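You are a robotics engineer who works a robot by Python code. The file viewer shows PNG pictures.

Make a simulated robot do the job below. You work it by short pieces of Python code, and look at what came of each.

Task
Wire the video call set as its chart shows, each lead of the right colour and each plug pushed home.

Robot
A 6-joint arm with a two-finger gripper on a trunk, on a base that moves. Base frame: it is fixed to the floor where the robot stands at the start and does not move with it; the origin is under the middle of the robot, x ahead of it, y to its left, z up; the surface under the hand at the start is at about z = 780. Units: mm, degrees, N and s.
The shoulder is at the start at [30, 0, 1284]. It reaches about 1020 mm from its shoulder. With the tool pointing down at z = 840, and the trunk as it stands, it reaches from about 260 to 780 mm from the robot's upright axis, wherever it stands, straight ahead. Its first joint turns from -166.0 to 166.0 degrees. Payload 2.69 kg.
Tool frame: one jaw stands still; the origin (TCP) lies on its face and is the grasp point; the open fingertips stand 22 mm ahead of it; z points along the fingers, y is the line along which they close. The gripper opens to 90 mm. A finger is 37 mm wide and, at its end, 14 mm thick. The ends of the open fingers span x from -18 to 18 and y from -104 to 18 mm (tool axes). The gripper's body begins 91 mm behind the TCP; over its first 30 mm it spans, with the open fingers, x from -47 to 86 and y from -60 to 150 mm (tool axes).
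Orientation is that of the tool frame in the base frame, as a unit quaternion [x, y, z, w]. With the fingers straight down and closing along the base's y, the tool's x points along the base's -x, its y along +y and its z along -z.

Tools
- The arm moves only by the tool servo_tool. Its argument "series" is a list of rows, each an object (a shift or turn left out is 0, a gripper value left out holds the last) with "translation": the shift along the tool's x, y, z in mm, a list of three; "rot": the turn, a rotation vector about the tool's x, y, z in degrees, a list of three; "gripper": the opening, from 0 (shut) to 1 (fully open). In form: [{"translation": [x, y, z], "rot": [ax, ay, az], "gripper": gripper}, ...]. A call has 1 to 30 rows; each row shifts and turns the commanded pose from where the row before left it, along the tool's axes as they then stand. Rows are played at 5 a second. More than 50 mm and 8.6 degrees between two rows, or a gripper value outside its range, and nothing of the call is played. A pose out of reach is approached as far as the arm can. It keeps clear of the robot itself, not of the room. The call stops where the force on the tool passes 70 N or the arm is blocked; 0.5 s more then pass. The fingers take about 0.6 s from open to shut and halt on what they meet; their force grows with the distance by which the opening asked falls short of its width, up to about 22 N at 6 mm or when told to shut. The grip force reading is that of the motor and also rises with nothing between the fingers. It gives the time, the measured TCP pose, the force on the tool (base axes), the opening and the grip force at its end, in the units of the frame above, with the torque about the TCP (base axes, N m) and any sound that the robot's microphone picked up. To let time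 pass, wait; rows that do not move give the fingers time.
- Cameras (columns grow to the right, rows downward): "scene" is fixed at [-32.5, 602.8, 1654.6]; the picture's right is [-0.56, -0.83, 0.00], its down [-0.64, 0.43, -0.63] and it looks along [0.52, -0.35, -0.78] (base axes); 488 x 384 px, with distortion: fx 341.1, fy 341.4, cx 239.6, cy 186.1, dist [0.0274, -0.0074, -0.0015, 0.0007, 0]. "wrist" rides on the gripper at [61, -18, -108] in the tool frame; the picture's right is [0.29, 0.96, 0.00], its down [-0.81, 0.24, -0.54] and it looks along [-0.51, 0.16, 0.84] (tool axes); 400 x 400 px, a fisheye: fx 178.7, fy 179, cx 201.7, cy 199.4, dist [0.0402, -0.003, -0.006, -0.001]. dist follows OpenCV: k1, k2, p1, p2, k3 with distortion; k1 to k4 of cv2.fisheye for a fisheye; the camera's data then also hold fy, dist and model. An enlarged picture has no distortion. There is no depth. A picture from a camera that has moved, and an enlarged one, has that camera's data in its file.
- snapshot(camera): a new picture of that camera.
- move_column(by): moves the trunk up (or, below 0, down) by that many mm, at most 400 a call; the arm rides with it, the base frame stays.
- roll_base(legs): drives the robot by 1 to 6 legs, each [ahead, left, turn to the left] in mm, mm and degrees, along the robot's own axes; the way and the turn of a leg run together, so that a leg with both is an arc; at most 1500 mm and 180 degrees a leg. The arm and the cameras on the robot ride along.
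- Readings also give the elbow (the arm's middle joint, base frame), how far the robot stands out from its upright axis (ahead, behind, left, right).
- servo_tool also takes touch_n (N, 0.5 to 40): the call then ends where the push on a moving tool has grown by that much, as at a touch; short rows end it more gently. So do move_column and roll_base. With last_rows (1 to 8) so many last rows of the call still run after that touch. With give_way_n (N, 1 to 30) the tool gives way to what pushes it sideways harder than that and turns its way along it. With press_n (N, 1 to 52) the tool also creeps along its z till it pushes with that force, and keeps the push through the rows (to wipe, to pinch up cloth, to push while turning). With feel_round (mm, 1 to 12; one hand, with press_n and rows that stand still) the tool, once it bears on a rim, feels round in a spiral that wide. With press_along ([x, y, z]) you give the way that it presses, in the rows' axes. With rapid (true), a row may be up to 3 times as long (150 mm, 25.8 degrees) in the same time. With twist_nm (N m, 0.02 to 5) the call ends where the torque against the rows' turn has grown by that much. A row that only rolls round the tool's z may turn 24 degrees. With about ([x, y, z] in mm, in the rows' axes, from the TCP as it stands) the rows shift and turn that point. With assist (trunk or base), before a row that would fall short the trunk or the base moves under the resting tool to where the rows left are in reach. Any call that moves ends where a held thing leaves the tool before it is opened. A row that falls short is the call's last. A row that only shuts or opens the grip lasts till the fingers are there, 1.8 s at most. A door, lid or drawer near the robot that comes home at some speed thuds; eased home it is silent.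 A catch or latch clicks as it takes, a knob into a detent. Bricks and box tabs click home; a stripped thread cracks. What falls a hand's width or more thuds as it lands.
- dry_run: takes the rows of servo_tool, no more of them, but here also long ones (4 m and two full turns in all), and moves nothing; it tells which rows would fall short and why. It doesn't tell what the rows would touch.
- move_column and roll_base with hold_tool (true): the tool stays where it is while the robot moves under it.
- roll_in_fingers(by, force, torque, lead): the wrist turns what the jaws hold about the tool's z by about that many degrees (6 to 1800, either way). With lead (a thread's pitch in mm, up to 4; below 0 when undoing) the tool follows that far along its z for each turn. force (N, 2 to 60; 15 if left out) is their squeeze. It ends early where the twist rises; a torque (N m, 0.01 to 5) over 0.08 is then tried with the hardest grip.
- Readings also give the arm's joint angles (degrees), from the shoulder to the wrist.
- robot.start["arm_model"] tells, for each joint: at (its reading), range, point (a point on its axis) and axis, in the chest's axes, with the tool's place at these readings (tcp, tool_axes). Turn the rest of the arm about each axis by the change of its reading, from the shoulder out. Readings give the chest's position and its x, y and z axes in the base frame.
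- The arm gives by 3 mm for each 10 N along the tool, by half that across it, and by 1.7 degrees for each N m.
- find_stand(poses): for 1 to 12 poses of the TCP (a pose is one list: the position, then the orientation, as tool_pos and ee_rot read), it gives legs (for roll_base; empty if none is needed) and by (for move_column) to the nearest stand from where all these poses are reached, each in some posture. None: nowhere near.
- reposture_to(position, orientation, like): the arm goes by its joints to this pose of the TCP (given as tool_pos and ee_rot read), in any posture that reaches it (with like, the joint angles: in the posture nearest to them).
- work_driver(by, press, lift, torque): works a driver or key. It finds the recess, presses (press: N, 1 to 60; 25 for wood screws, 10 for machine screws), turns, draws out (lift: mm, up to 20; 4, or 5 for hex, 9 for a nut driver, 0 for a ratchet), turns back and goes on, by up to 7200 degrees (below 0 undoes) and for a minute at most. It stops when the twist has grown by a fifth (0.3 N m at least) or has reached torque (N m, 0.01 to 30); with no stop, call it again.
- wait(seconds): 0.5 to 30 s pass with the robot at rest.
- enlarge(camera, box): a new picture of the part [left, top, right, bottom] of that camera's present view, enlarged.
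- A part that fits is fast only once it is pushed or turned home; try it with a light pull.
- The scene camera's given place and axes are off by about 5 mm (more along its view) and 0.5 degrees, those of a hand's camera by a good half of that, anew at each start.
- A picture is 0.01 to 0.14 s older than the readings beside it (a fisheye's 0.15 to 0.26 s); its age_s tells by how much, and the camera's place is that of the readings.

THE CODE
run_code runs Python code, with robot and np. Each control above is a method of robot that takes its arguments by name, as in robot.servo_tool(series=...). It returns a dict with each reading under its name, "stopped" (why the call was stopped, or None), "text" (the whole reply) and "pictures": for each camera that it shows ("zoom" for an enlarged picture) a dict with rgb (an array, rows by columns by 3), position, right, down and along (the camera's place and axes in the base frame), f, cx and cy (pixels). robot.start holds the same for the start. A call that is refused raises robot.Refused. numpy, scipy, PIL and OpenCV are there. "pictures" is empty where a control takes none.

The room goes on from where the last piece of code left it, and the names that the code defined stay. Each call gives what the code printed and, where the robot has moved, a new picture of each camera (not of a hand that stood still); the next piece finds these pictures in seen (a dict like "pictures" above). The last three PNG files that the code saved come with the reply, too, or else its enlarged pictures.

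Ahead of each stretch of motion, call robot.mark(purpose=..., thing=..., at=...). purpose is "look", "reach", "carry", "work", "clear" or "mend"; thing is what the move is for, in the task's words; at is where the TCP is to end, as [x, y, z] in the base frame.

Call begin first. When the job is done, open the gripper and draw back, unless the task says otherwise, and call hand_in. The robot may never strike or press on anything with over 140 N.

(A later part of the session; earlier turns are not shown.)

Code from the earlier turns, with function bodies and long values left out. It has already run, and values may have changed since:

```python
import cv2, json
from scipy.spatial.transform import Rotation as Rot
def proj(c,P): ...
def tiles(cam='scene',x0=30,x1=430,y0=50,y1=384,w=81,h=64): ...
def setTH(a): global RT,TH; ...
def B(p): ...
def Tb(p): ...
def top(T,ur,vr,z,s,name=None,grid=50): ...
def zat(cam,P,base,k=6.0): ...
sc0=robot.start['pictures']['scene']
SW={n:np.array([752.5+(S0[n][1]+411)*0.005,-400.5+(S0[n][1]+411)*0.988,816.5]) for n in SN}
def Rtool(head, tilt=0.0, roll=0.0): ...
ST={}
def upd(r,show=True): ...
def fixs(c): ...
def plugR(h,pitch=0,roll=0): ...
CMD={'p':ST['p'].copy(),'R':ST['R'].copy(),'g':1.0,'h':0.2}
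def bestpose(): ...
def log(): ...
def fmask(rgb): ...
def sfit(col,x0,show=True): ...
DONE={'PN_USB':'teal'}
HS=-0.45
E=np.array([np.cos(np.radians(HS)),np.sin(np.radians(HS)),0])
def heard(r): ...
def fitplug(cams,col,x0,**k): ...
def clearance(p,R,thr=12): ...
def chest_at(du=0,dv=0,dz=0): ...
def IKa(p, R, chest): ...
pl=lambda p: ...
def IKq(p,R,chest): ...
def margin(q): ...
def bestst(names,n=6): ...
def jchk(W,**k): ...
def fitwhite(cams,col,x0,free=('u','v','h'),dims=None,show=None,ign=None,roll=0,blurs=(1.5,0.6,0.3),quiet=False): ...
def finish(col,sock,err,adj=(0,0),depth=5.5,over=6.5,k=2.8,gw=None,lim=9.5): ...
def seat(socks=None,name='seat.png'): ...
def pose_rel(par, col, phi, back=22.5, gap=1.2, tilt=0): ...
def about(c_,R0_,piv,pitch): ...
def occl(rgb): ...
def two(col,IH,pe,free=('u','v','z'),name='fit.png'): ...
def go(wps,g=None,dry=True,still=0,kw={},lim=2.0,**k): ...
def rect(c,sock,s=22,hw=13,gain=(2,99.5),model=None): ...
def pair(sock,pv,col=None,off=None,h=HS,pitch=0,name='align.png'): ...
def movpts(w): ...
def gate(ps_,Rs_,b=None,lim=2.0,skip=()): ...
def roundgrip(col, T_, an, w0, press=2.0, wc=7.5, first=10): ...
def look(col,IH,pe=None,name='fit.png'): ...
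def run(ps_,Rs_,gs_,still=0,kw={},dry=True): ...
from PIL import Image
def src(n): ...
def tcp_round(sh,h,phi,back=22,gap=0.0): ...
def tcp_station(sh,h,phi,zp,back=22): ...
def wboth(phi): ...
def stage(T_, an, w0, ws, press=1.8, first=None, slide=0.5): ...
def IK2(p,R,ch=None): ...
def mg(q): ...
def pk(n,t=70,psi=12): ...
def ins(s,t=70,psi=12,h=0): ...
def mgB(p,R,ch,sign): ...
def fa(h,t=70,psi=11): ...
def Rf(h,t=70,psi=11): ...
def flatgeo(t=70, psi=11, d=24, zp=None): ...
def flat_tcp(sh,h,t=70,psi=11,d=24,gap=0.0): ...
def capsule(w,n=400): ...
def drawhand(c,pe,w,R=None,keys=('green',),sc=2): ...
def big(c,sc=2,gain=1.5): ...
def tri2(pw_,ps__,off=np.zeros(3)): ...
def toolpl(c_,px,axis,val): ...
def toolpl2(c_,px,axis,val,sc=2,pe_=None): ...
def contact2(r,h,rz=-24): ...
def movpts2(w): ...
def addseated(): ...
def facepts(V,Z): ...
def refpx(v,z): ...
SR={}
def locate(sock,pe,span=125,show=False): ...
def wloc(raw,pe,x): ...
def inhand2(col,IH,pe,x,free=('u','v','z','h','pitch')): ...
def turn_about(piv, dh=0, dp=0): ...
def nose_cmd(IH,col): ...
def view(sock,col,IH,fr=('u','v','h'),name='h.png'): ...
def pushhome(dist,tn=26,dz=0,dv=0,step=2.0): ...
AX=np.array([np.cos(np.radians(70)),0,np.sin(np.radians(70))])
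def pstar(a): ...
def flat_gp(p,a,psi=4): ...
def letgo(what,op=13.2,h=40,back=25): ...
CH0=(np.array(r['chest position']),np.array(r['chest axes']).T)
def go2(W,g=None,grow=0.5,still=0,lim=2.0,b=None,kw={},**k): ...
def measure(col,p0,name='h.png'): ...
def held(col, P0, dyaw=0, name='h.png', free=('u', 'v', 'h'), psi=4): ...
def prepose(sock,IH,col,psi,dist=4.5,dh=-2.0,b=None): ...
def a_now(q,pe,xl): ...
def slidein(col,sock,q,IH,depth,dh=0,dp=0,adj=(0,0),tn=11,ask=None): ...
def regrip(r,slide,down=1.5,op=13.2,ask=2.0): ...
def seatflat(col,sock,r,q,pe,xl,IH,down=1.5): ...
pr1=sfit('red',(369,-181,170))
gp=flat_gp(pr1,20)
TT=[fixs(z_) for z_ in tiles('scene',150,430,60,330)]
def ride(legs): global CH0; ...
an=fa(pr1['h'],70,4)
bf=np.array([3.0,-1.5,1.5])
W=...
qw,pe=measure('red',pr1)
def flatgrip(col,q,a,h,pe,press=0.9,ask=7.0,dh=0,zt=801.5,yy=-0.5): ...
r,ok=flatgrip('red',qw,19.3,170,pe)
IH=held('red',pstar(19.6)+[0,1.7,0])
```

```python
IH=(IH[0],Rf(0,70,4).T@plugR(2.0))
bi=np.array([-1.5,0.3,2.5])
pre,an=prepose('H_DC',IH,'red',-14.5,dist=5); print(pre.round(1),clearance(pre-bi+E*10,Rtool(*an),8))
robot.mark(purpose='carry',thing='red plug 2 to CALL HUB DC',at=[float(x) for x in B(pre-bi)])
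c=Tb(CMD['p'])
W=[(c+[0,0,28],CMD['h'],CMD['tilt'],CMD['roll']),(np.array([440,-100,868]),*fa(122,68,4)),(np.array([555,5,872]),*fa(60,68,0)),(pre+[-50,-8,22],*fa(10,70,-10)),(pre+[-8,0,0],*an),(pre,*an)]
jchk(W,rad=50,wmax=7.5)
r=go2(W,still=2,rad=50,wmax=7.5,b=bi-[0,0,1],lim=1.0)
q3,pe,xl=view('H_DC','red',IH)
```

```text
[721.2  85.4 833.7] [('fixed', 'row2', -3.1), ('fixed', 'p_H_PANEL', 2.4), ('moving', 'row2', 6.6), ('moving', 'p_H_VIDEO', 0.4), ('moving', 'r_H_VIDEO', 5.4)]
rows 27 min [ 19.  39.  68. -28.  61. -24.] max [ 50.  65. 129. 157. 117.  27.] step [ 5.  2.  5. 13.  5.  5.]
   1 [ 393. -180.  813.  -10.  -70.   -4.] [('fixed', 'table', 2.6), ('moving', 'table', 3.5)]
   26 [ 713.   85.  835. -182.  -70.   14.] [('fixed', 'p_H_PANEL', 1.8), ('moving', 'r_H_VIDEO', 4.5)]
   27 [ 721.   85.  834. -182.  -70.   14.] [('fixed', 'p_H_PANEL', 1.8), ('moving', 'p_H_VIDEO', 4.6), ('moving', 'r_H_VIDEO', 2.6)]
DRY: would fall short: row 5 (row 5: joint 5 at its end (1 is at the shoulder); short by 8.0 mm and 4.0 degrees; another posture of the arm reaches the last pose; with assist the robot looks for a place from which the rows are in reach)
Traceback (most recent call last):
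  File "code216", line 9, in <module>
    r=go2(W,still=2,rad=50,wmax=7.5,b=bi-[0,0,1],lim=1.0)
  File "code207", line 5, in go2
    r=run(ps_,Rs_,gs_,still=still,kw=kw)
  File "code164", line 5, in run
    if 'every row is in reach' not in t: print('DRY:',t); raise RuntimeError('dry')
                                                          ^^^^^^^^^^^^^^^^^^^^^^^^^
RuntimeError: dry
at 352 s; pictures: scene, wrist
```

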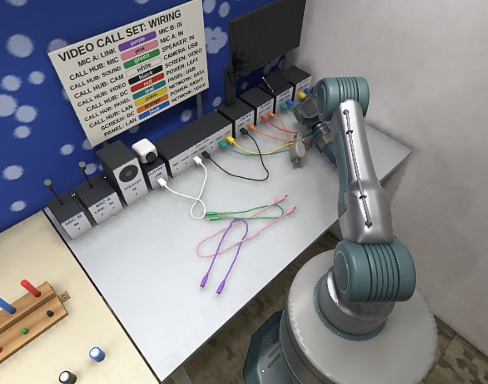

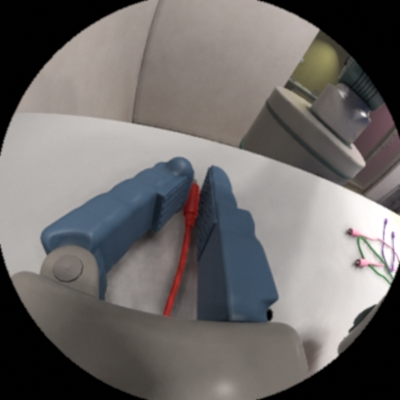

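```python
W=[(c+[0,0,28],CMD['h'],CMD['tilt']+2,CMD['roll']),(np.array([420,-90,862]),*fa(125,60,4)),(np.array([540,5,870]),*fa(62,62,0)),(pre+[-50,-8,24],*fa(10,69,-10)),(pre+[-8,0,0],*an),(pre,*an)]
jchk(W,rad=50,wmax=7.5)
r=go2(W,still=2,rad=50,wmax=7.5,b=bi-[0,0,1],lim=1.0)
q3,pe,xl=view('H_DC','red',IH)
```

```text
rows 27 min [ 19.  38.  73. -28.  61. -24.] max [ 50.  65. 129. 157. 110.  29.] step [ 5.  2.  4. 13.  4.  5.]
   1 [ 393. -180.  813.  -10.  -69.   -4.] [('fixed', 'table', 2.5), ('moving', 'table', 3.6)]
   26 [ 713.   85.  835. -182.  -70.   14.] [('fixed', 'p_H_PANEL', 1.8), ('moving', 'r_H_VIDEO', 4.6)]
   27 [ 721.   85.  834. -182.  -70.   14.] [('fixed', 'p_H_PANEL', 1.8), ('moving', 'p_H_VIDEO', 4.6), ('moving', 'r_H_VIDEO', 2.6)]
t=357.5 tcp(T) [721.1  84.3 833.6] yaw/pitch/roll [143.    65.36 -37.13] F(T) [-0.  -1.6  0.3] M [-0.02 -0.03  0.02] w 9.3 gf 13.2 stop None
  cmd [721.2  85.4 833.7] read [721.1  84.3 833.6] cam [721.4  84.6 833.2]
  located by 19 patches; shift [ 2.26 -0.41  1.76] rot [ 0.01 -0.03 -0.1 ] rms 0.28 [816, 838, 860]
red {'u': 743.26, 'v': 92.41, 'h': -0.73, 'rms': 0.09}
   from [742.1   92.79 819.9 ] nose [753.26  92.28 819.99]
    socket-nose [ 3.    1.49 -3.85]
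at 358 s; pictures: scene, wrist, h.png
```

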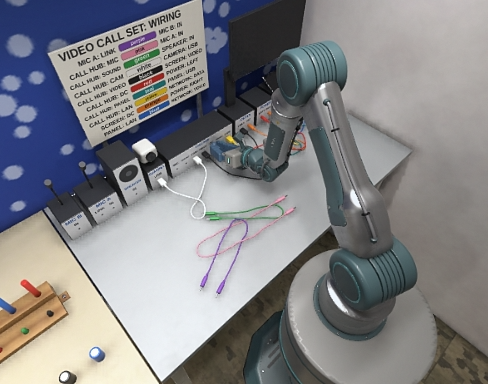

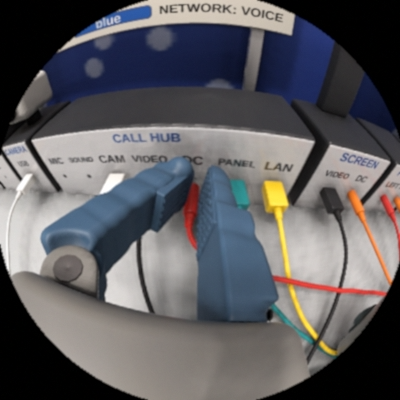

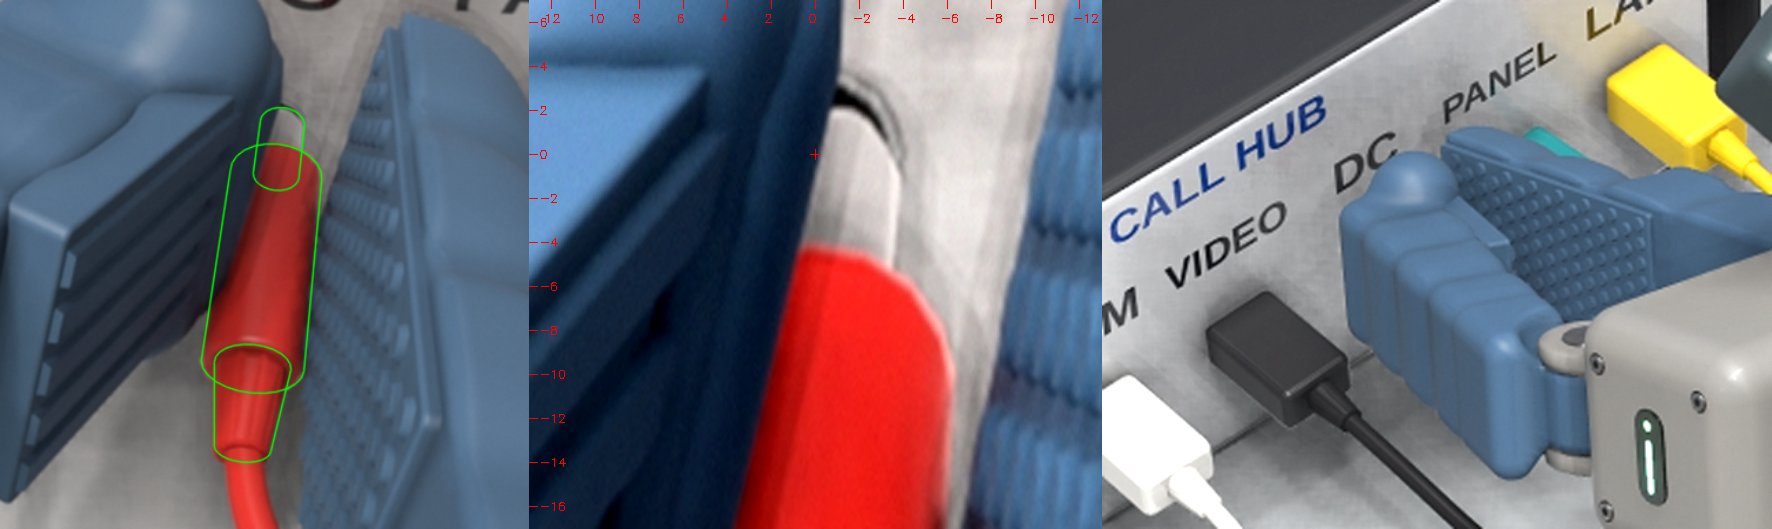

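```python
r=upd(robot.wait(seconds=0.6)); print(Tb(r['mean force']).round(2))
a=zat('scene',B([640,-190,790]),sc0,k=5); wz=zat('wrist',B([660,-150,795]),ST['w'],k=2.6)
Image.fromarray(np.hstack([big(a,2,1.2),cv2.resize(big(wz,2,1.2),(770,770))])).save('h.png')
```

```text
t=358.1 tcp(T) [721.   84.5 833.6] yaw/pitch/roll [143.12  65.58 -37.01] F(T) [-0.1 -1.1 -0.3] M [ 0.02 -0.03  0.03] w 9.3 gf 13.3 stop None
[-0.16 -0.86 -0.01]
at 358 s; pictures: scene, wrist, h.png
```

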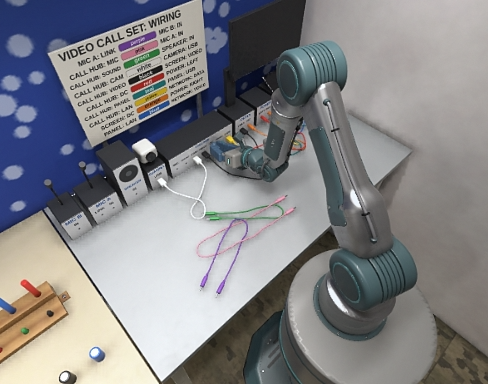

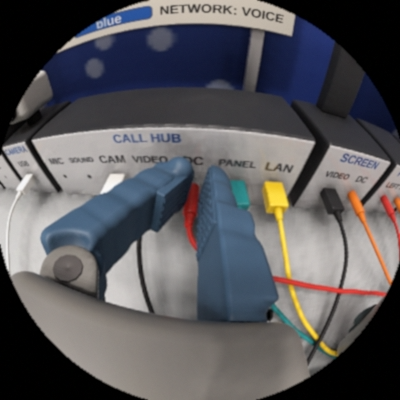

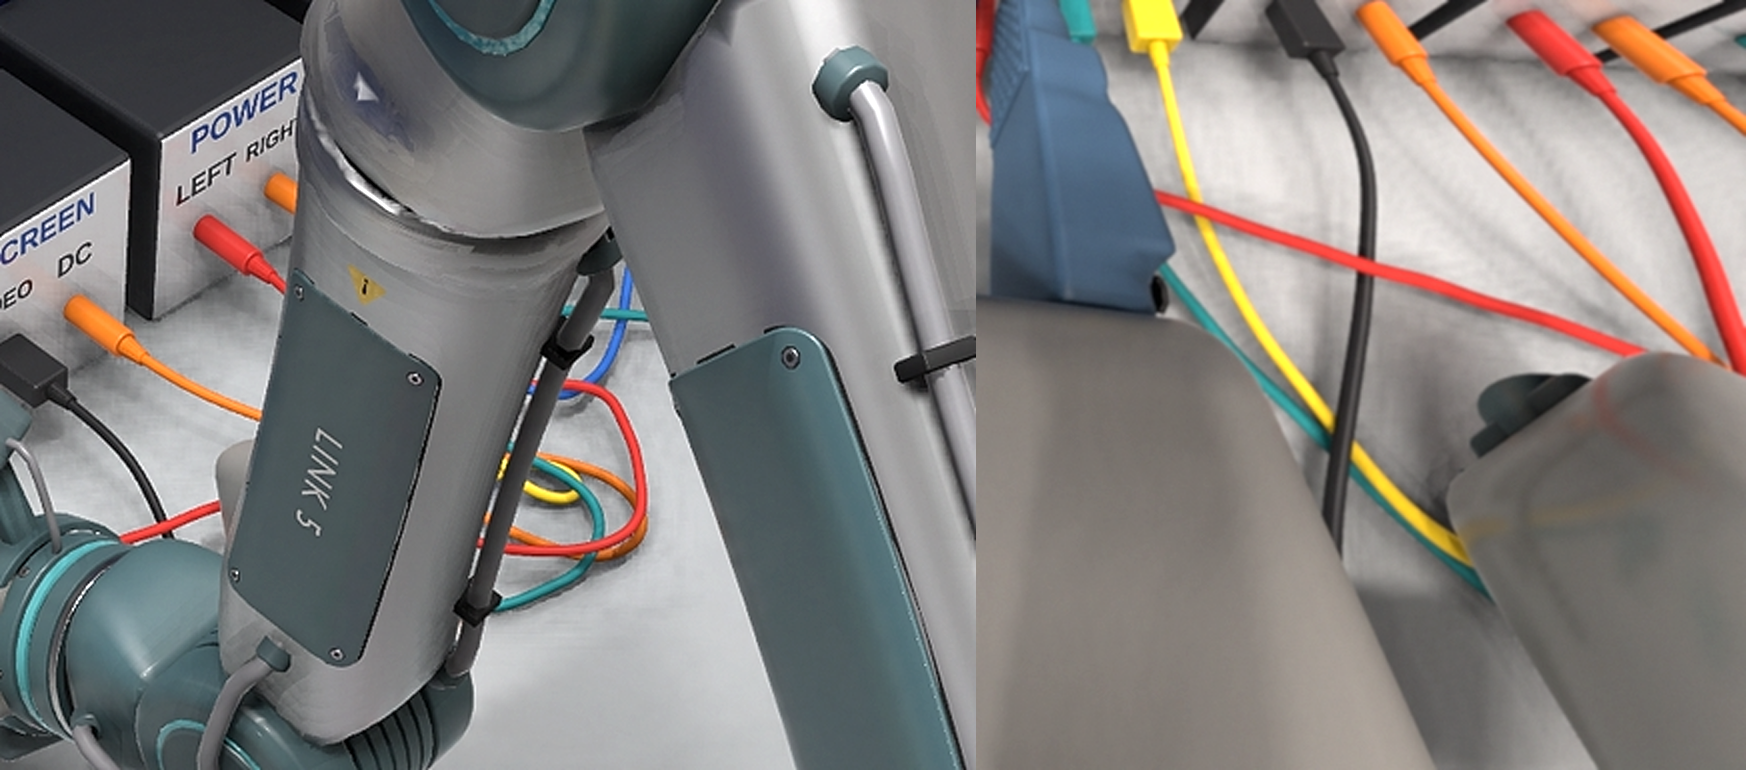

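```python
def relearn(q,pe,xl): return (ST['R'].T@(B([q['u'],q['v'],q['z']])-pe-xl[:3]),ST['R'].T@plugR(q['h'],q['pitch'],q['roll']))
IH=relearn(q3,pe,xl); print(IH[0].round(1),IH[0]@AX)
r=slidein('red','H_DC',q3,IH,5.8,adj=(0,0.2))
q3,pe,xl=view('H_DC','red',IH); dep=-(SR['H_DC']-q3['nose'])[0]
if dep>4.5: r,IH2,ok=seatflat('red','H_DC',r,q3,pe,xl,IH,down=1.0); print(ok)
```

```text
[-9.5 -5.1 24. ] 19.354784526600024
t=360.1 tcp(T) [729.1  86.3 830.7] yaw/pitch/roll [143.31  65.15 -36.83] F(T) [-10.3  -0.2   0.1] M [-0.03  0.03  0.09] w 9.3 gf 13.1 stop None
  F [-10.   -1.7   0.5] []
  cmd [733.   86.8 830.1] read [729.1  86.3 830.7] cam [728.8  86.5 828.8]
  located by 19 patches; shift [ 3.13 -0.86  1.69] rot [-0.06 -0.2  -0.1 ] rms 0.27 [816, 838, 860]
red {'u': 751.21, 'v': 93.87, 'h': -0.61, 'rms': 0.07}
   from [752.15  93.63 816.39] nose [761.21  93.76 816.42]
    socket-nose [-4.96  0.01 -0.27]
  a 18.8
t=362.5 tcp(T) [720.7  86.9 828.8] yaw/pitch/roll [143.31  65.15 -36.83] F(T) [ 0.6 -2.4 -0.5] M [-0.02 -0.04 -0.03] w 9.3 gf 15.8 stop None
  cmd [720.3  87.1 829.1] read [720.7  86.9 828.8] cam [720.6  86.6 828. ]
  located by 21 patches; shift [ 3.86 -0.66  2.32] rot [-0.15 -0.22 -0.05] rms 0.25 [816, 838, 860]
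red {'u': 750.49, 'v': 94.09, 'h': -0.28, 'rms': 0.05}
   from [753.46  93.72 816.98] nose [760.49  94.04 817.01]
    socket-nose [-4.23 -0.27 -0.86]
  depth 4.2 a 25.7 F [ 1.6 -1.8  0.1]
t=364.7 tcp(T) [727.7  85.8 828.1] yaw/pitch/roll [144.3   64.62 -35.93] F(T) [-12.6  -0.8  -0.1] M [-0.01  0.18  0.13] w 9.3 gf 15.5 stop None heard: snap
  F [-13.8  -0.8  -0. ] ['heard: snap']
t=365.8 tcp(T) [727.5  85.9 828.2] yaw/pitch/roll [143.43  65.19 -36.63] F(T) [ 3.1 -1.1 -0.1] M [-0.03 -0.01  0.  ] w 9.3 gf 14.9 stop None
  pull [ 2.6 -1.2  0.1] back 8.3
  cmd [726.4  86.8 829.1] read [727.5  85.9 828.2] cam [727.4  87.3 827.4]
  located by 19 patches; shift [ 2.76 -1.12  2.26] rot [-0.09 -0.16 -0.08] rms 0.25 [816, 838, 860]
red {'u': 756.38, 'v': 93.94, 'h': -0.47, 'rms': 0.04}
   from [759.06  93.17 816.18] nose [766.38  93.86 816.21]
    socket-nose [-10.12  -0.09  -0.06]
True
at 366 s; pictures: scene, wrist, h.png
```

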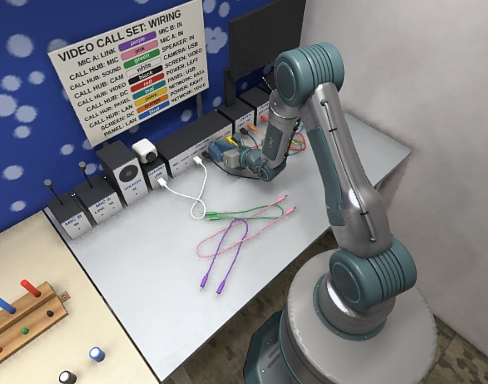

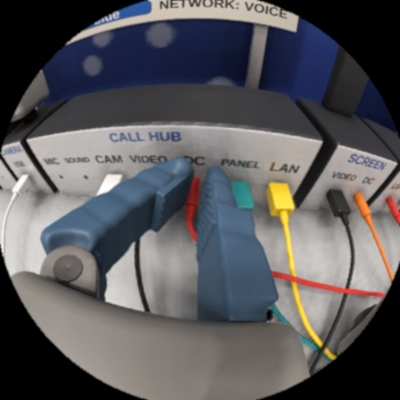

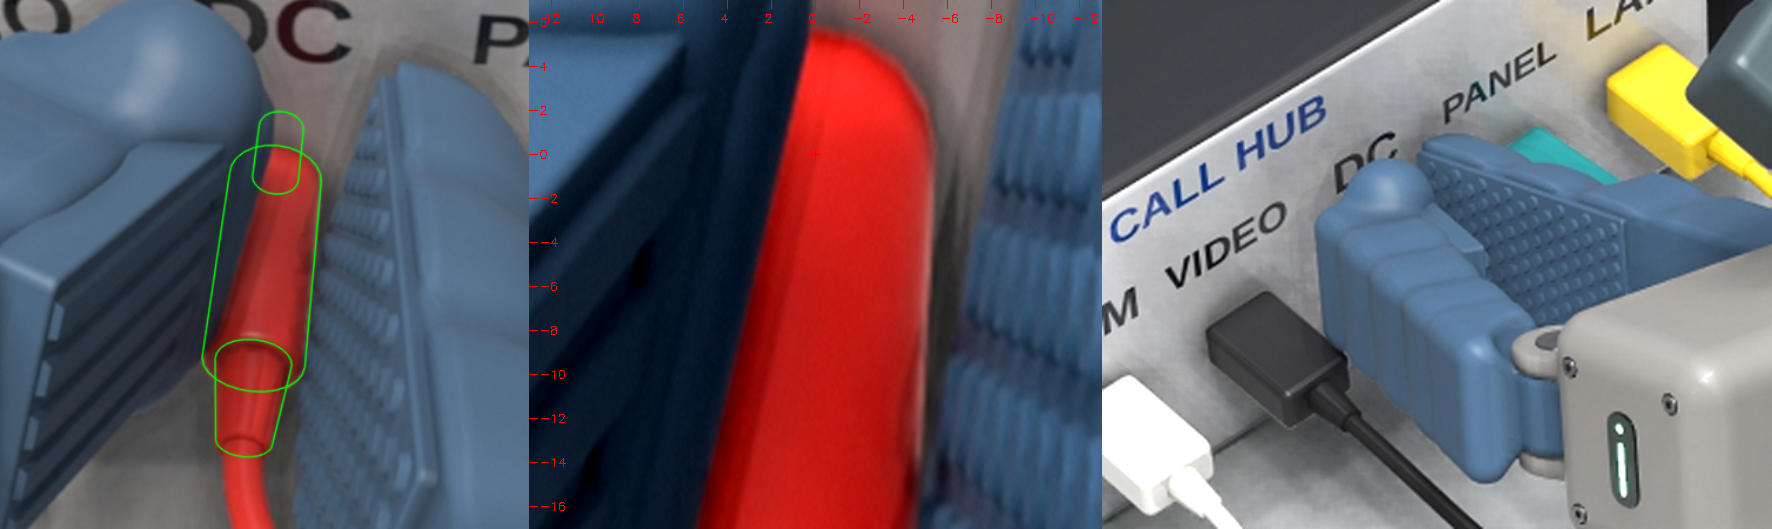

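```python
DONE['H_DC']='red'; addseated()
r=letgo('red plug in CALL HUB DC',h=38,back=18)
pe=bestpose(); xl=locate('H_PANEL',pe)
def wseat(socks,pe,xl,k=5):
    ims=[]
    for s_ in socks:
        col=DONE[s_]; raw=zat('wrist',B(SW[s_]+[-16,0,0]),ST['w'],k=k); c=wloc(raw,pe,xl)
        try:
            q=fitplug([c],col,[SW[s_][0]-0.5,SW[s_][1],816,HS],show=True,free=('u','v','h'),ign=[fmask(c['rgb'])],blurs=(0.8,0.4),quiet=True)
            print(s_,col,'gap %.2f dv %.2f yaw %.1f rms %.2f'%(SW[s_][0]-q['u'],q['v']-SW[s_][1],q['h']-HS,q['rms'])); ims.append(cv2.resize(q['im'],(500,500)))
        except Exception as e: print(s_,'no fit'); ims.append(cv2.resize(c['rgb'],(500,500)))
    Image.fromarray(np.hstack(ims)).save('w.png')
wseat(['H_PANEL','H_LAN','H_DC'],pe,xl)
a=zat('scene',B([735,55,816]),sc0,k=9); Image.fromarray(big(a,2,1.2)).save('s.png')
```

```text
t=367.5 tcp(T) [708.3  85.4 864.4] yaw/pitch/roll [143.31  65.15 -36.83] F(T) [ 0.1  0.3 -0.5] M [0.03 0.01 0.01] w 13.2 gf 0.1 stop None
  located by 11 patches; shift [ 3.17 -1.64  2.24] rot [-0.15 -0.16 -0.25] rms 0.15 [816, 838, 860]
H_PANEL teal gap 1.18 dv -0.25 yaw 3.5 rms 0.02
H_LAN yellow gap 0.65 dv 0.05 yaw 0.2 rms 0.06
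H_DC red gap -0.18 dv -0.30 yaw 3.0 rms 0.03
at 367 s; pictures: scene, wrist, w.png, s.png
```

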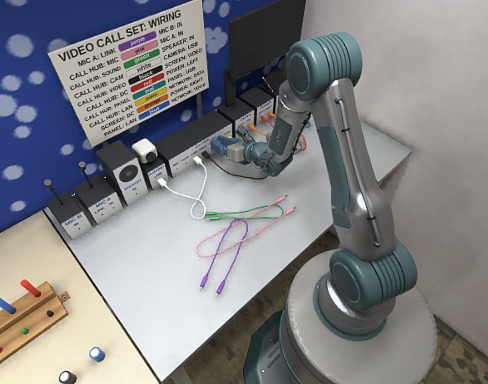

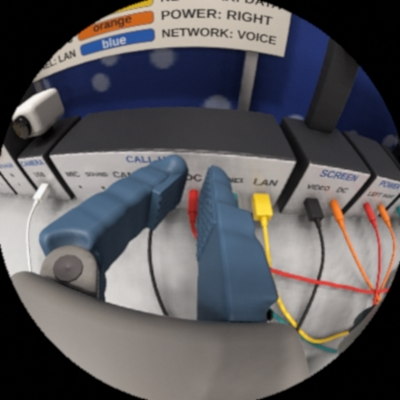

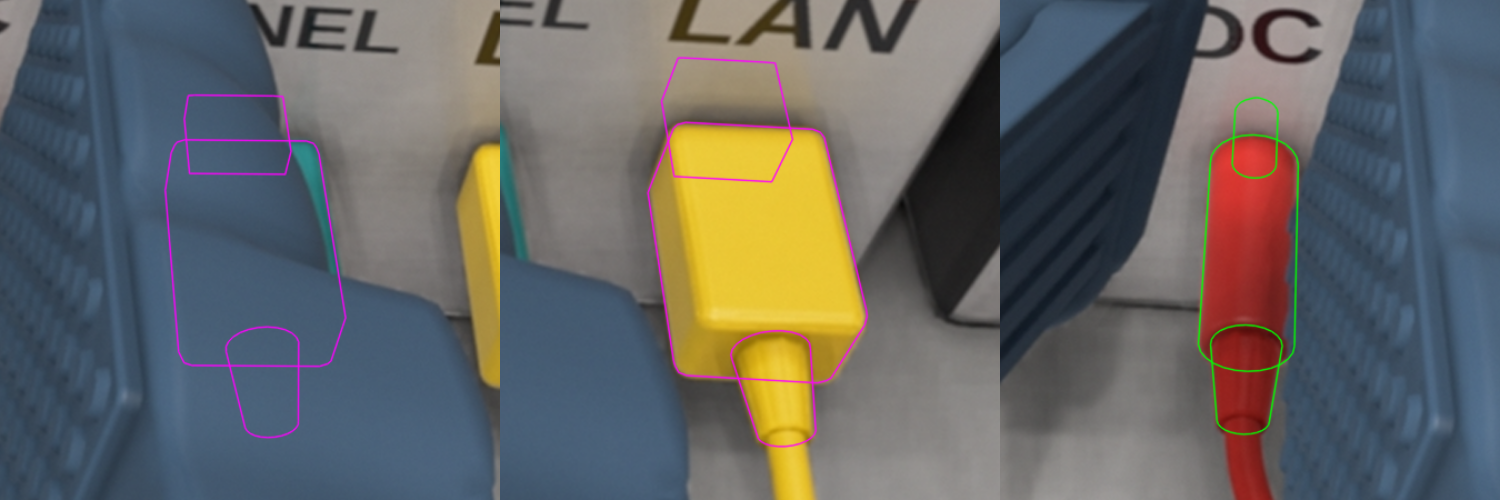

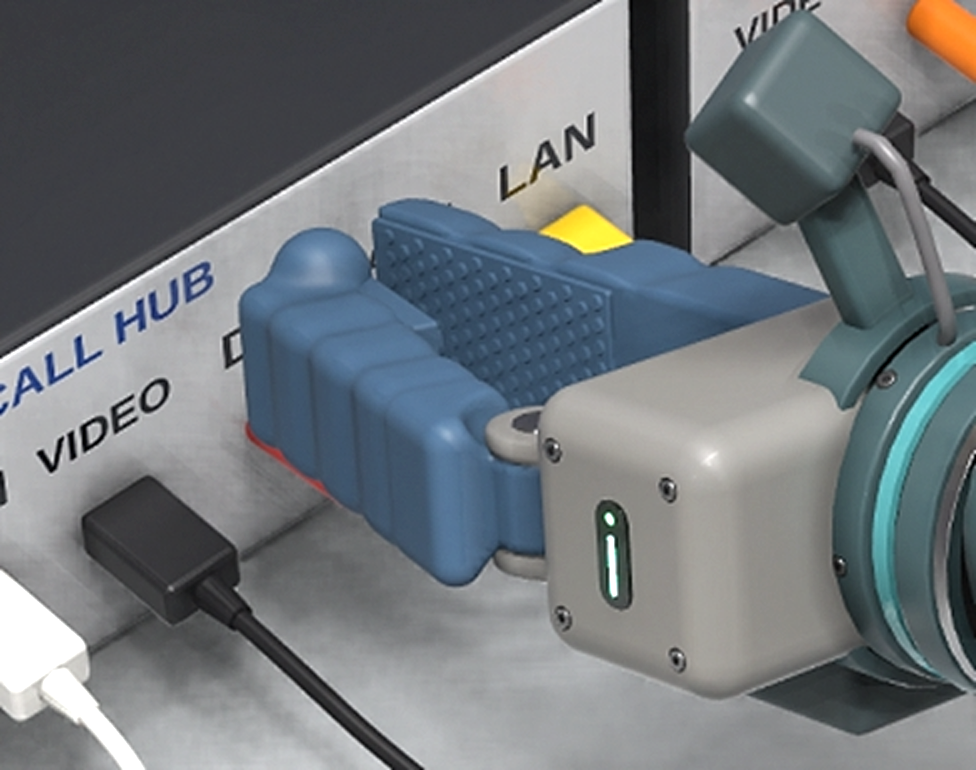

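```python
bc=Tb(CMD['p'])-Tb(pe+xl[:3]); print('b',bc.round(1))
BV=np.array([-np.sin(np.radians(70)),0,np.cos(np.radians(70))])
rear=np.array([727.7,54.8,816]); R_=CMD['R']
T_=rear-Tb(R_@(AX*21+BV*17.0+[0,-6.0,0])); print(T_.round(1),clearance(T_,R_,14))
robot.mark(purpose='mend',thing='teal plug in CALL HUB PANEL: press it fully home',at=[float(x) for x in B(T_)])
an=(CMD['h'],CMD['tilt'],CMD['roll']); print(np.round(an,1),IKq(B(T_),R_,CH0).round(0))
ty=Tb(R_[:,1]); dn=np.cross(ty,E); dn*=np.sign(-dn[2]); c=Tb(CMD['p'])
pts=[c+0.3*(T_+bc-dn*26-c),c+0.75*(T_+bc-dn*26-c),T_+bc-dn*21,T_+bc-dn*12,T_+bc-dn*5,T_+bc-dn*1.2,T_+bc]
r=run([B(p) for p in pts],[R_]*len(pts),[None]*len(pts),still=2)
print(Tb(r['mean force']).round(1))
pe=bestpose(); xl=locate('H_PANEL',pe); wseat(['H_PANEL','H_DC'],pe,xl,k=4)
print('rear face in tool',(ST['R'].T@(B(rear)-pe-xl[:3]))@np.stack([AX,[0,1,0],BV],1))
a=zat('scene',B([735,55,816]),sc0,k=9); Image.fromarray(big(a,2,1.2)).save('s.png')
```

```text
b [-2.7 -0.  -0.3]
[706.3  45.6 831. ] [('fixed', 'p_H_PANEL', 2.2), ('fixed', 'r_H_PANEL', 3.2), ('fixed', 'p_H_LAN', 1.1), ('fixed', 'r_H_LAN', 5.5), ('moving', 'p_H_PANEL', 13.2), ('moving', 'r_H_PANEL', 5.6), ('moving', 'r_H_DC', 8.9)]
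[-182.4  -70.    14.5] [ 24.  44. 125. 151.  62.  21.]
t=369.3 tcp(T) [703.5  45.3 830.6] yaw/pitch/roll [143.11  65.1  -36.95] F(T) [ 0.3  0.7 -0.3] M [0.   0.01 0.02] w 13.2 gf 0.0 stop None
[-0.1 -0.1 -0.5]
  located by 25 patches; shift [ 2.27 -1.18  2.24] rot [-0.11 -0.16 -0.16] rms 0.22 [816, 838, 860]
H_PANEL teal gap 1.18 dv 0.03 yaw 5.3 rms 0.08
H_DC red gap 0.03 dv -0.28 yaw -10.6 rms 0.02
rear face in tool [20.4519239  -6.5705387  18.47362648]
at 369 s; pictures: scene, wrist, w.png, s.png
```

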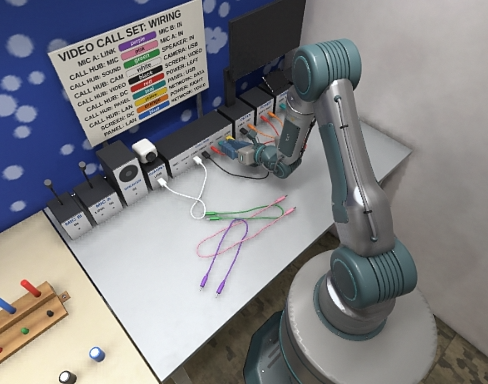

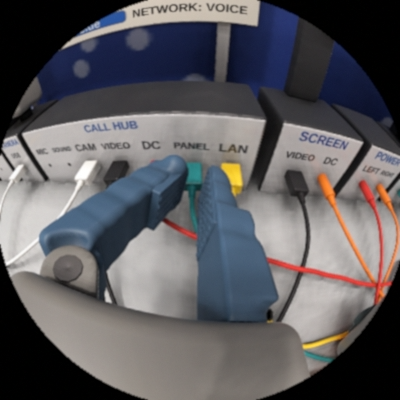

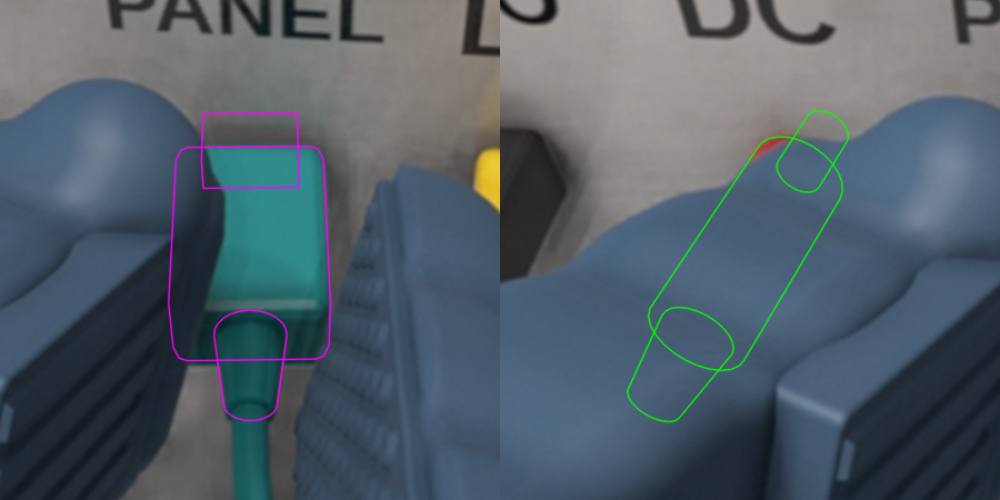

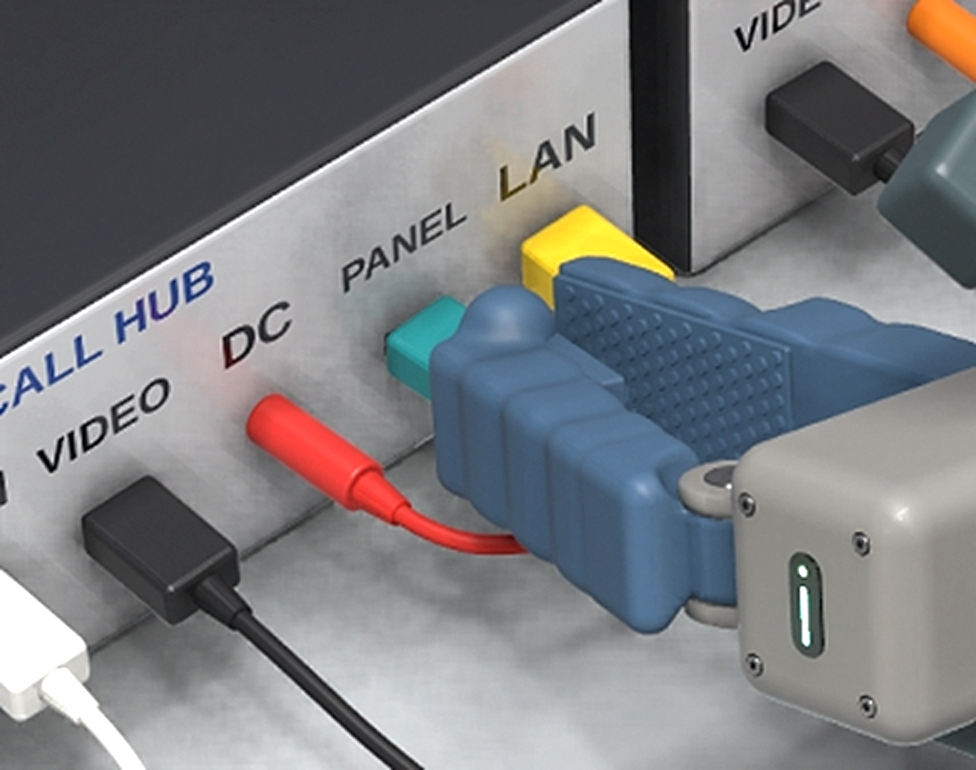

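```python
c=Tb(CMD['p']); off=-ty*3.9+dn*1.5
ss=[1.2,2.5,4.2,6.0,7.8,9.6,11.2,12.4]
ps_=[B(c+E*s+off*min(1,(i+1)/2)) for i,s in enumerate(ss)]
r=run(ps_,[R_]*len(ss),[None]*len(ss),still=2,kw=dict(touch_n=24),dry=False)
F=Tb(r.get('mean force') or r['wrist_force']); print(F.round(1),heard(r),Tb(r['wrist_torque']).round(2))
pe=bestpose(); xl=locate('H_PANEL',pe); wseat(['H_PANEL'],pe,xl,k=4)
print('rear face in tool',(ST['R'].T@(B(rear)-pe-xl[:3]))@np.stack([AX,[0,1,0],BV],1))
a=zat('scene',B([735,55,816]),sc0,k=9); Image.fromarray(big(a,2,1.2)).save('s.png')
```

```text
t=371.5 tcp(T) [706.7  50.1 830. ] yaw/pitch/roll [143.91  64.53 -36.16] F(T) [-20.8  -1.2   2.9] M [0.01 0.17 0.04] w 13.2 gf 0.1 stop None
[-20.2  -0.5   3.7] [] [0.01 0.17 0.04]
  located by 25 patches; shift [ 2.89 -0.94  2.02] rot [-0.09 -0.16  0.02] rms 0.21 [816, 838, 860]
H_PANEL teal gap 0.34 dv 0.22 yaw 3.6 rms 0.09
rear face in tool [17.36514646 -2.76762887 16.70275269]
at 372 s; pictures: scene, wrist, w.png, s.png
```

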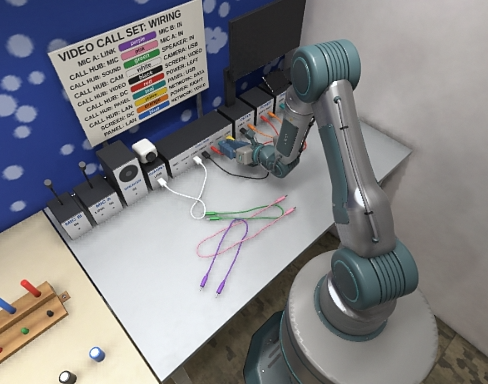

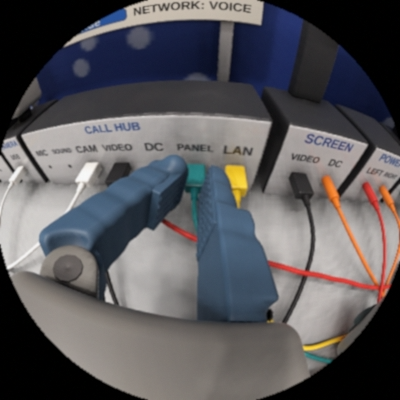

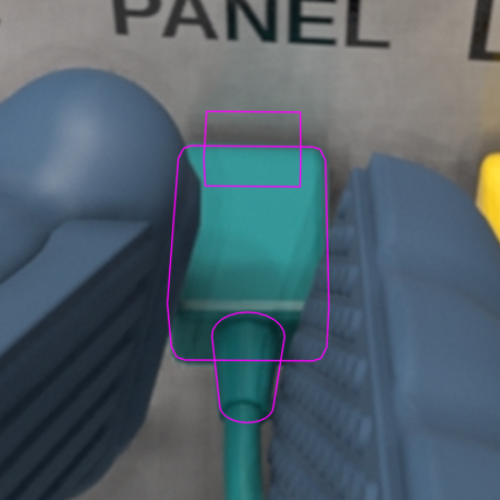

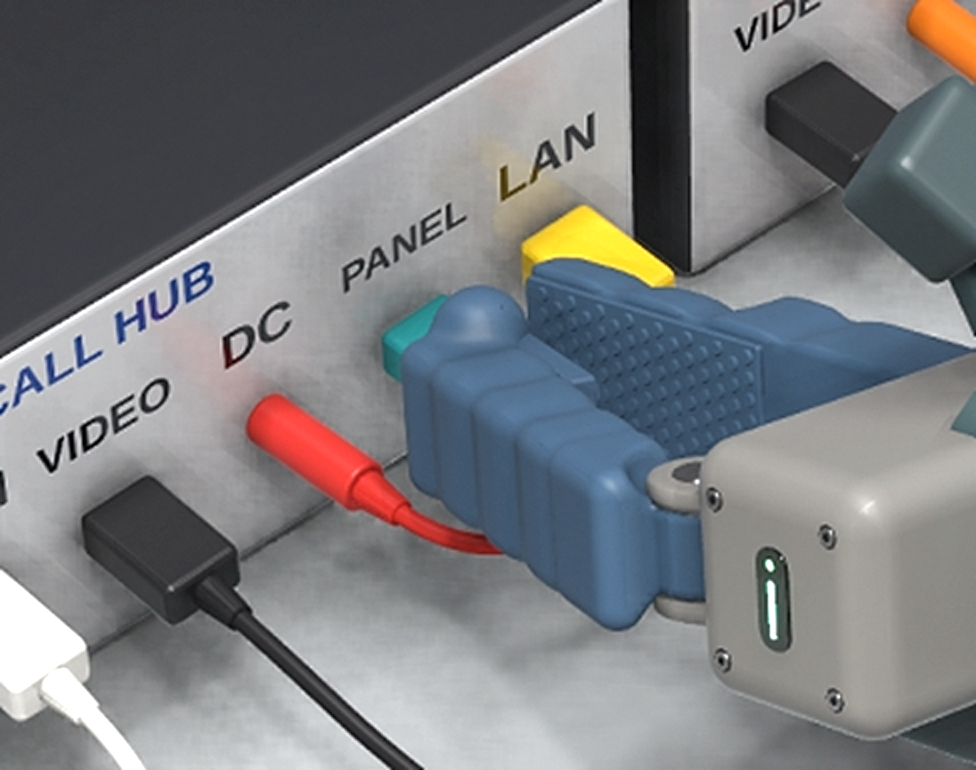

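```python
c=Tb(CMD['p']); end=c-E*32-dn*14+[0,0,40]
robot.mark(purpose='clear',thing='teal plug in CALL HUB PANEL',at=[float(x) for x in B(end)])
pts=[c-E*5,c-E*10.5+ty*1.5,c-E*15+ty*2-dn*9,c-E*22+ty*1-dn*14+[0,0,14],c-E*29-dn*14+[0,0,33],end]
r=run([B(p) for p in pts],[R_]*6,[None]*6,still=1,dry=False)
pe=bestpose(); xl=locate('H_PANEL',pe); wseat(['H_PANEL','H_LAN'],pe,xl,k=5)
TT=[fixs(z_) for z_ in tiles('scene',40,330,130,384)]
im=top(TT,(260,800),(-20,680),784,2.0,'top.png')
seat(['H_PANEL','H_LAN','H_DC','H_VIDEO','H_CAM','CAM_USB'])
```

```text
t=373.3 tcp(T) [683.8  47.9 883.9] yaw/pitch/roll [143.11  65.1  -36.95] F(T) [-0.5 -0.4 -0.6] M [ 0.02  0.01 -0.02] w 13.2 gf 0.2 stop None
  located by 15 patches; shift [ 2.35 -0.99  2.36] rot [-0.12 -0.18 -0.17] rms 0.16 [816, 838, 860]
H_PANEL teal gap 0.54 dv -0.00 yaw 2.0 rms 0.05
H_LAN yellow gap 1.02 dv -0.22 yaw -0.9 rms 0.03
H_PANEL   teal    out by 0.7  dv -0.3  rms 0.08
code30:29: RuntimeWarning: divide by zero encountered in divide
  lv=np.percentile(mv[s0<0],70); M=np.clip((M/lv-0.25)/0.5,0,1)
code30:29: RuntimeWarning: invalid value encountered in divide
  lv=np.percentile(mv[s0<0],70); M=np.clip((M/lv-0.25)/0.5,0,1)
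H_LAN Residuals are not finite in the initial point.
H_DC      red     out by -0.4  dv -1.4  rms 0.13
H_VIDEO   black   out by 0.4  dv 0.5  rms 0.15
H_CAM     white   out by -0.0  dv 0.2  rms 0.51
CAM_USB   white   out by 0.3  dv 0.4  rms 0.52
at 373 s; pictures: scene, wrist, w.png, top.png, seat.png
```

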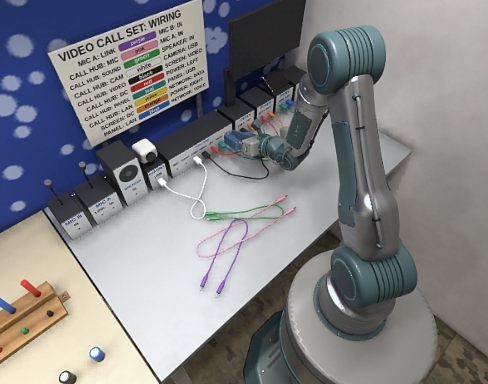

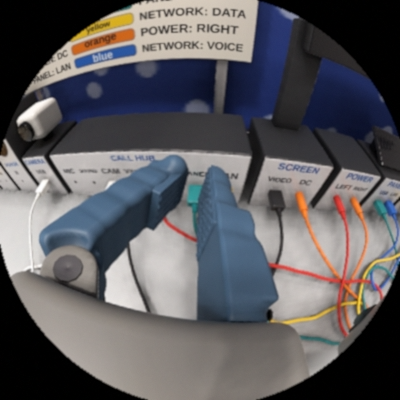

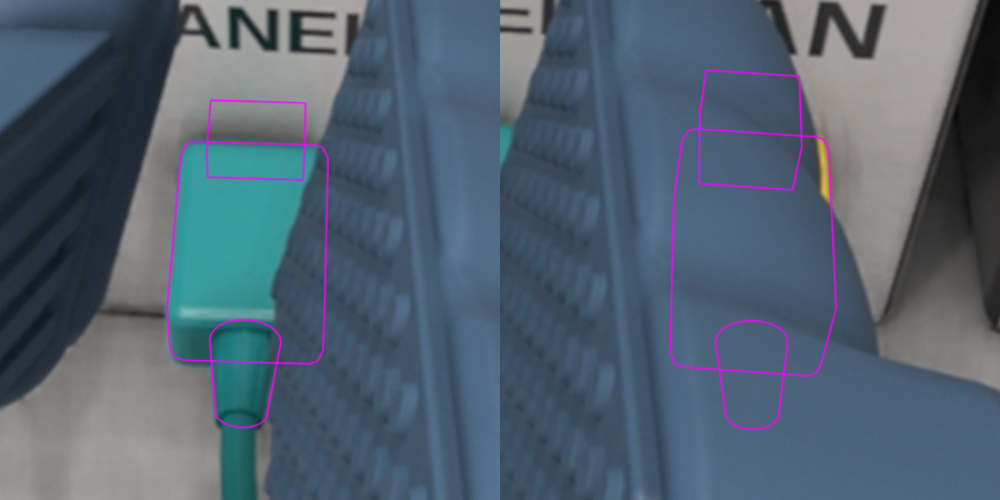

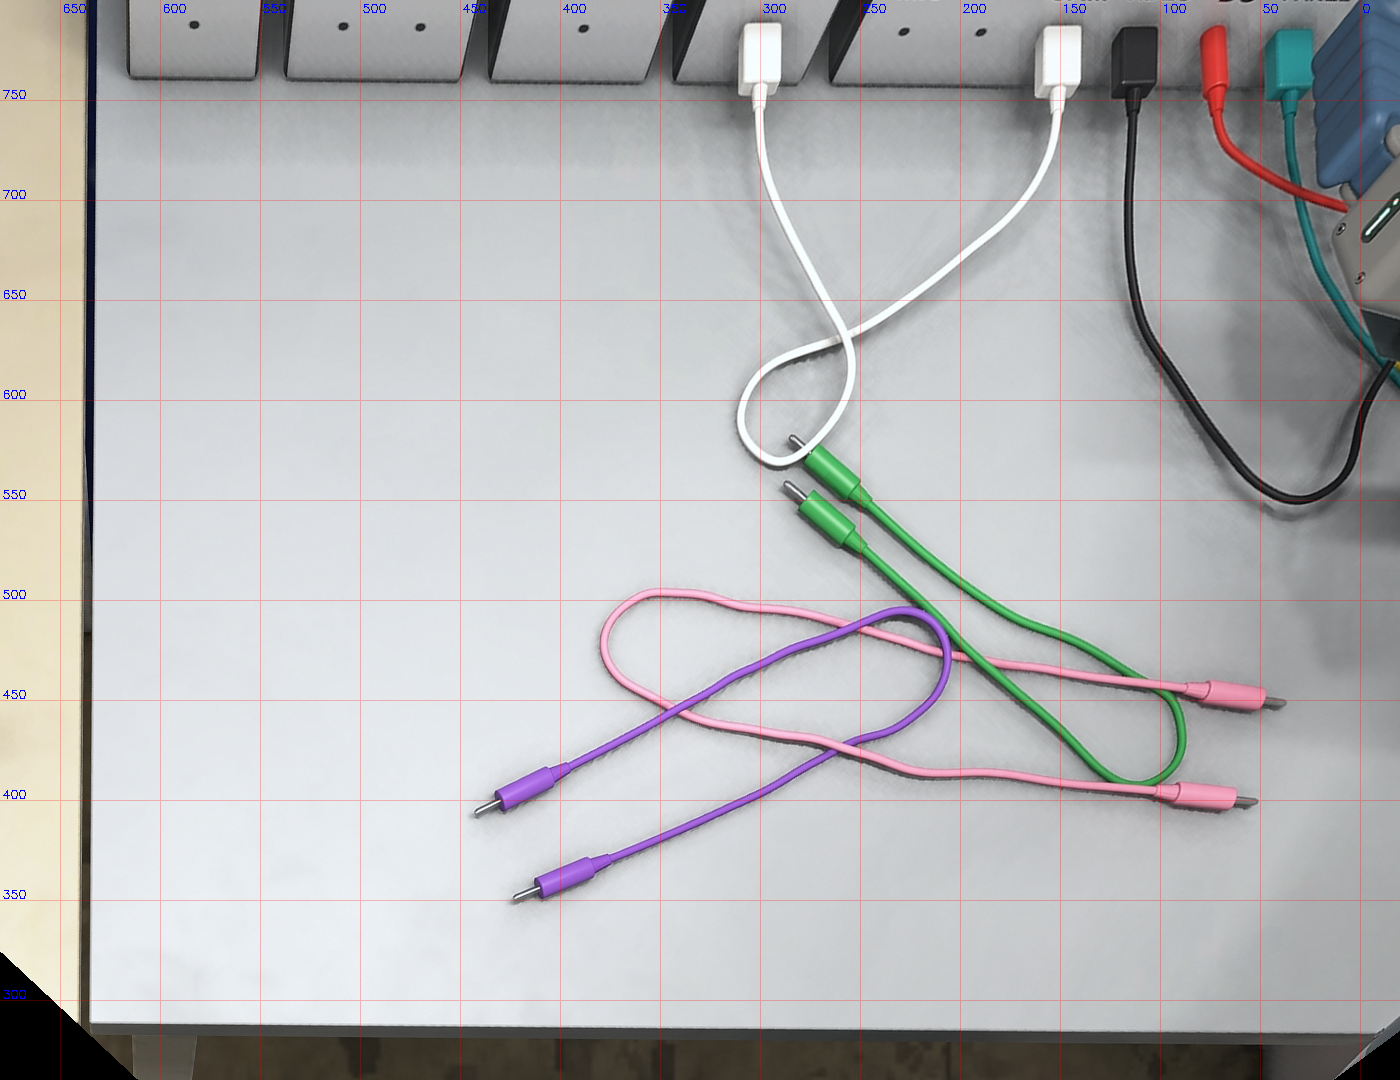

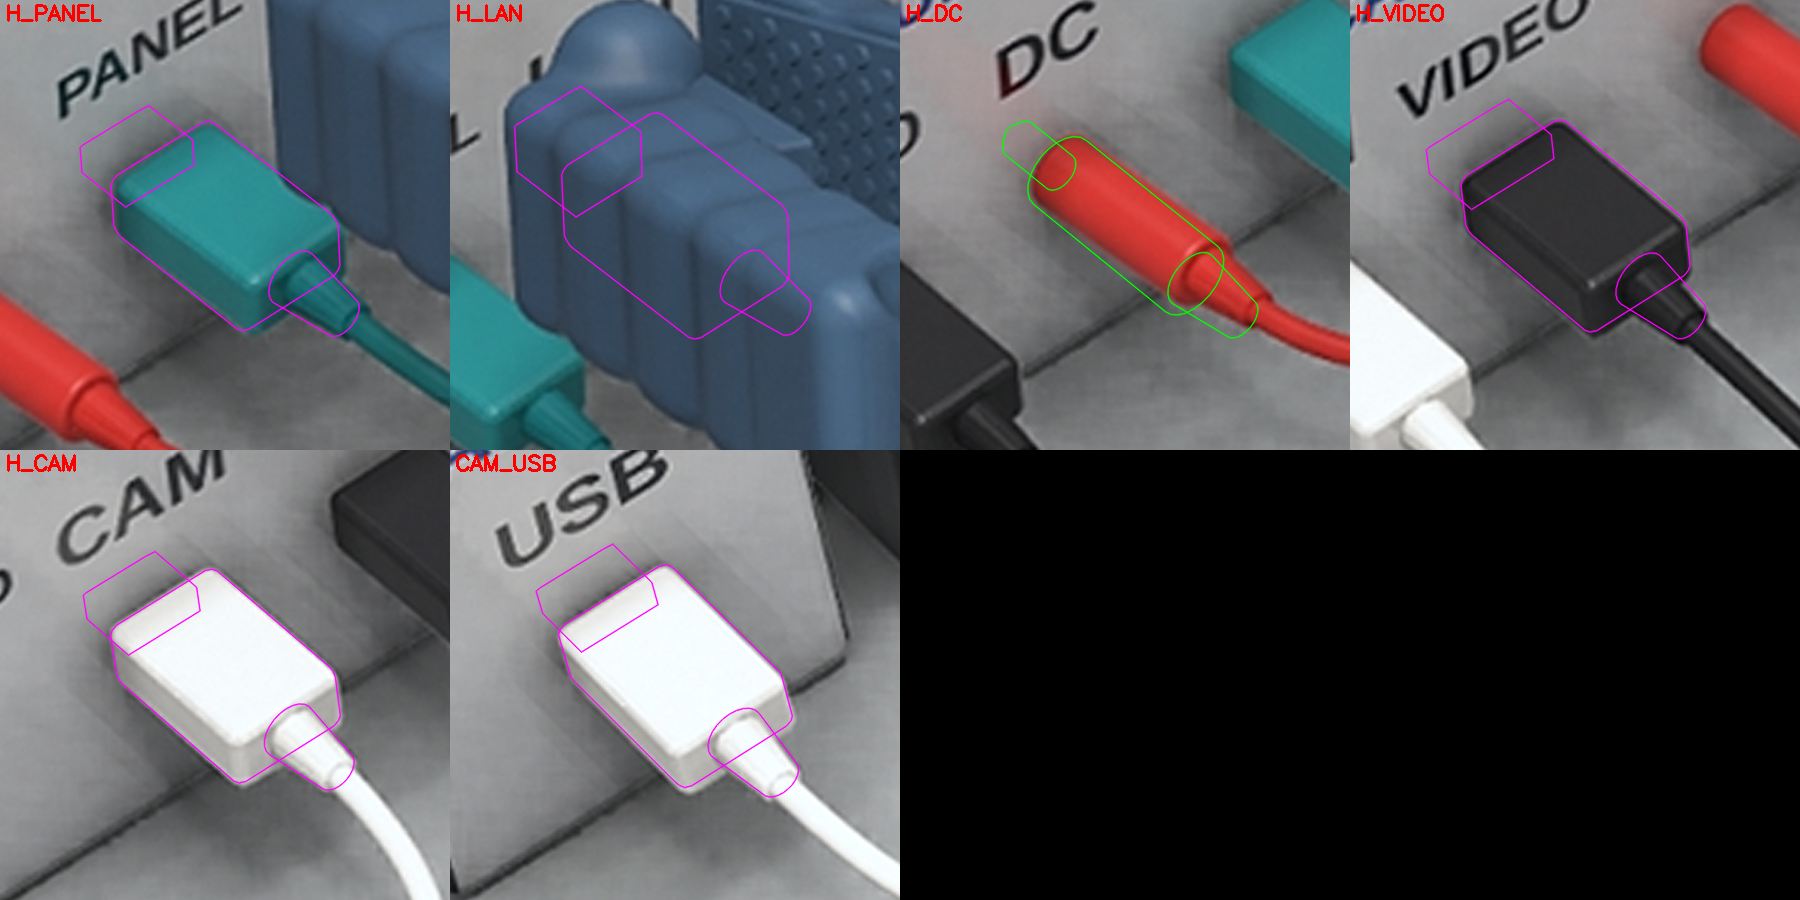

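```python
s=robot.snapshot(camera='scene')['pictures']['scene']; c_=fixs(s)
z1=fixs(robot.enlarge(camera='scene',box=[100,280,232,384])['pictures']['zoom'])
im=np.ascontiguousarray(big(z1,2,1.5))
for u_,v_ in ((300,620),(300,590),(330,590),(287,635),(250,640),(200,640)):
    for z_ in (0,200,400,600,750):
        uv=proj(z1,B([u_,v_,z_]))*2; cv2.circle(im,(int(uv[0]),int(uv[1])),3,(255,0,0),-1)
        if z_ in(0,750): cv2.putText(im,'%d,%d,%d'%(u_,v_,z_),(int(uv[0])+4,int(uv[1])),0,0.45,(255,255,0),1)
Image.fromarray(im).save('s.png')
w0_=robot.start['pictures']['wrist']; print(Tb(w0_['position']).round(0))
Image.fromarray(np.hstack([cv2.resize(robot.start['pictures']['wrist']['rgb'],(800,800),interpolation=cv2.INTER_CUBIC),cv2.resize(ST['w']['rgb'],(800,800),interpolation=cv2.INTER_CUBIC)])).save('w.png')
print(Tb(c_['position']).round(0))
```

```text
[ 351. -267. 1222.]
[  61.  606. 1652.]
at 373 s; pictures: s.png, w.png
```

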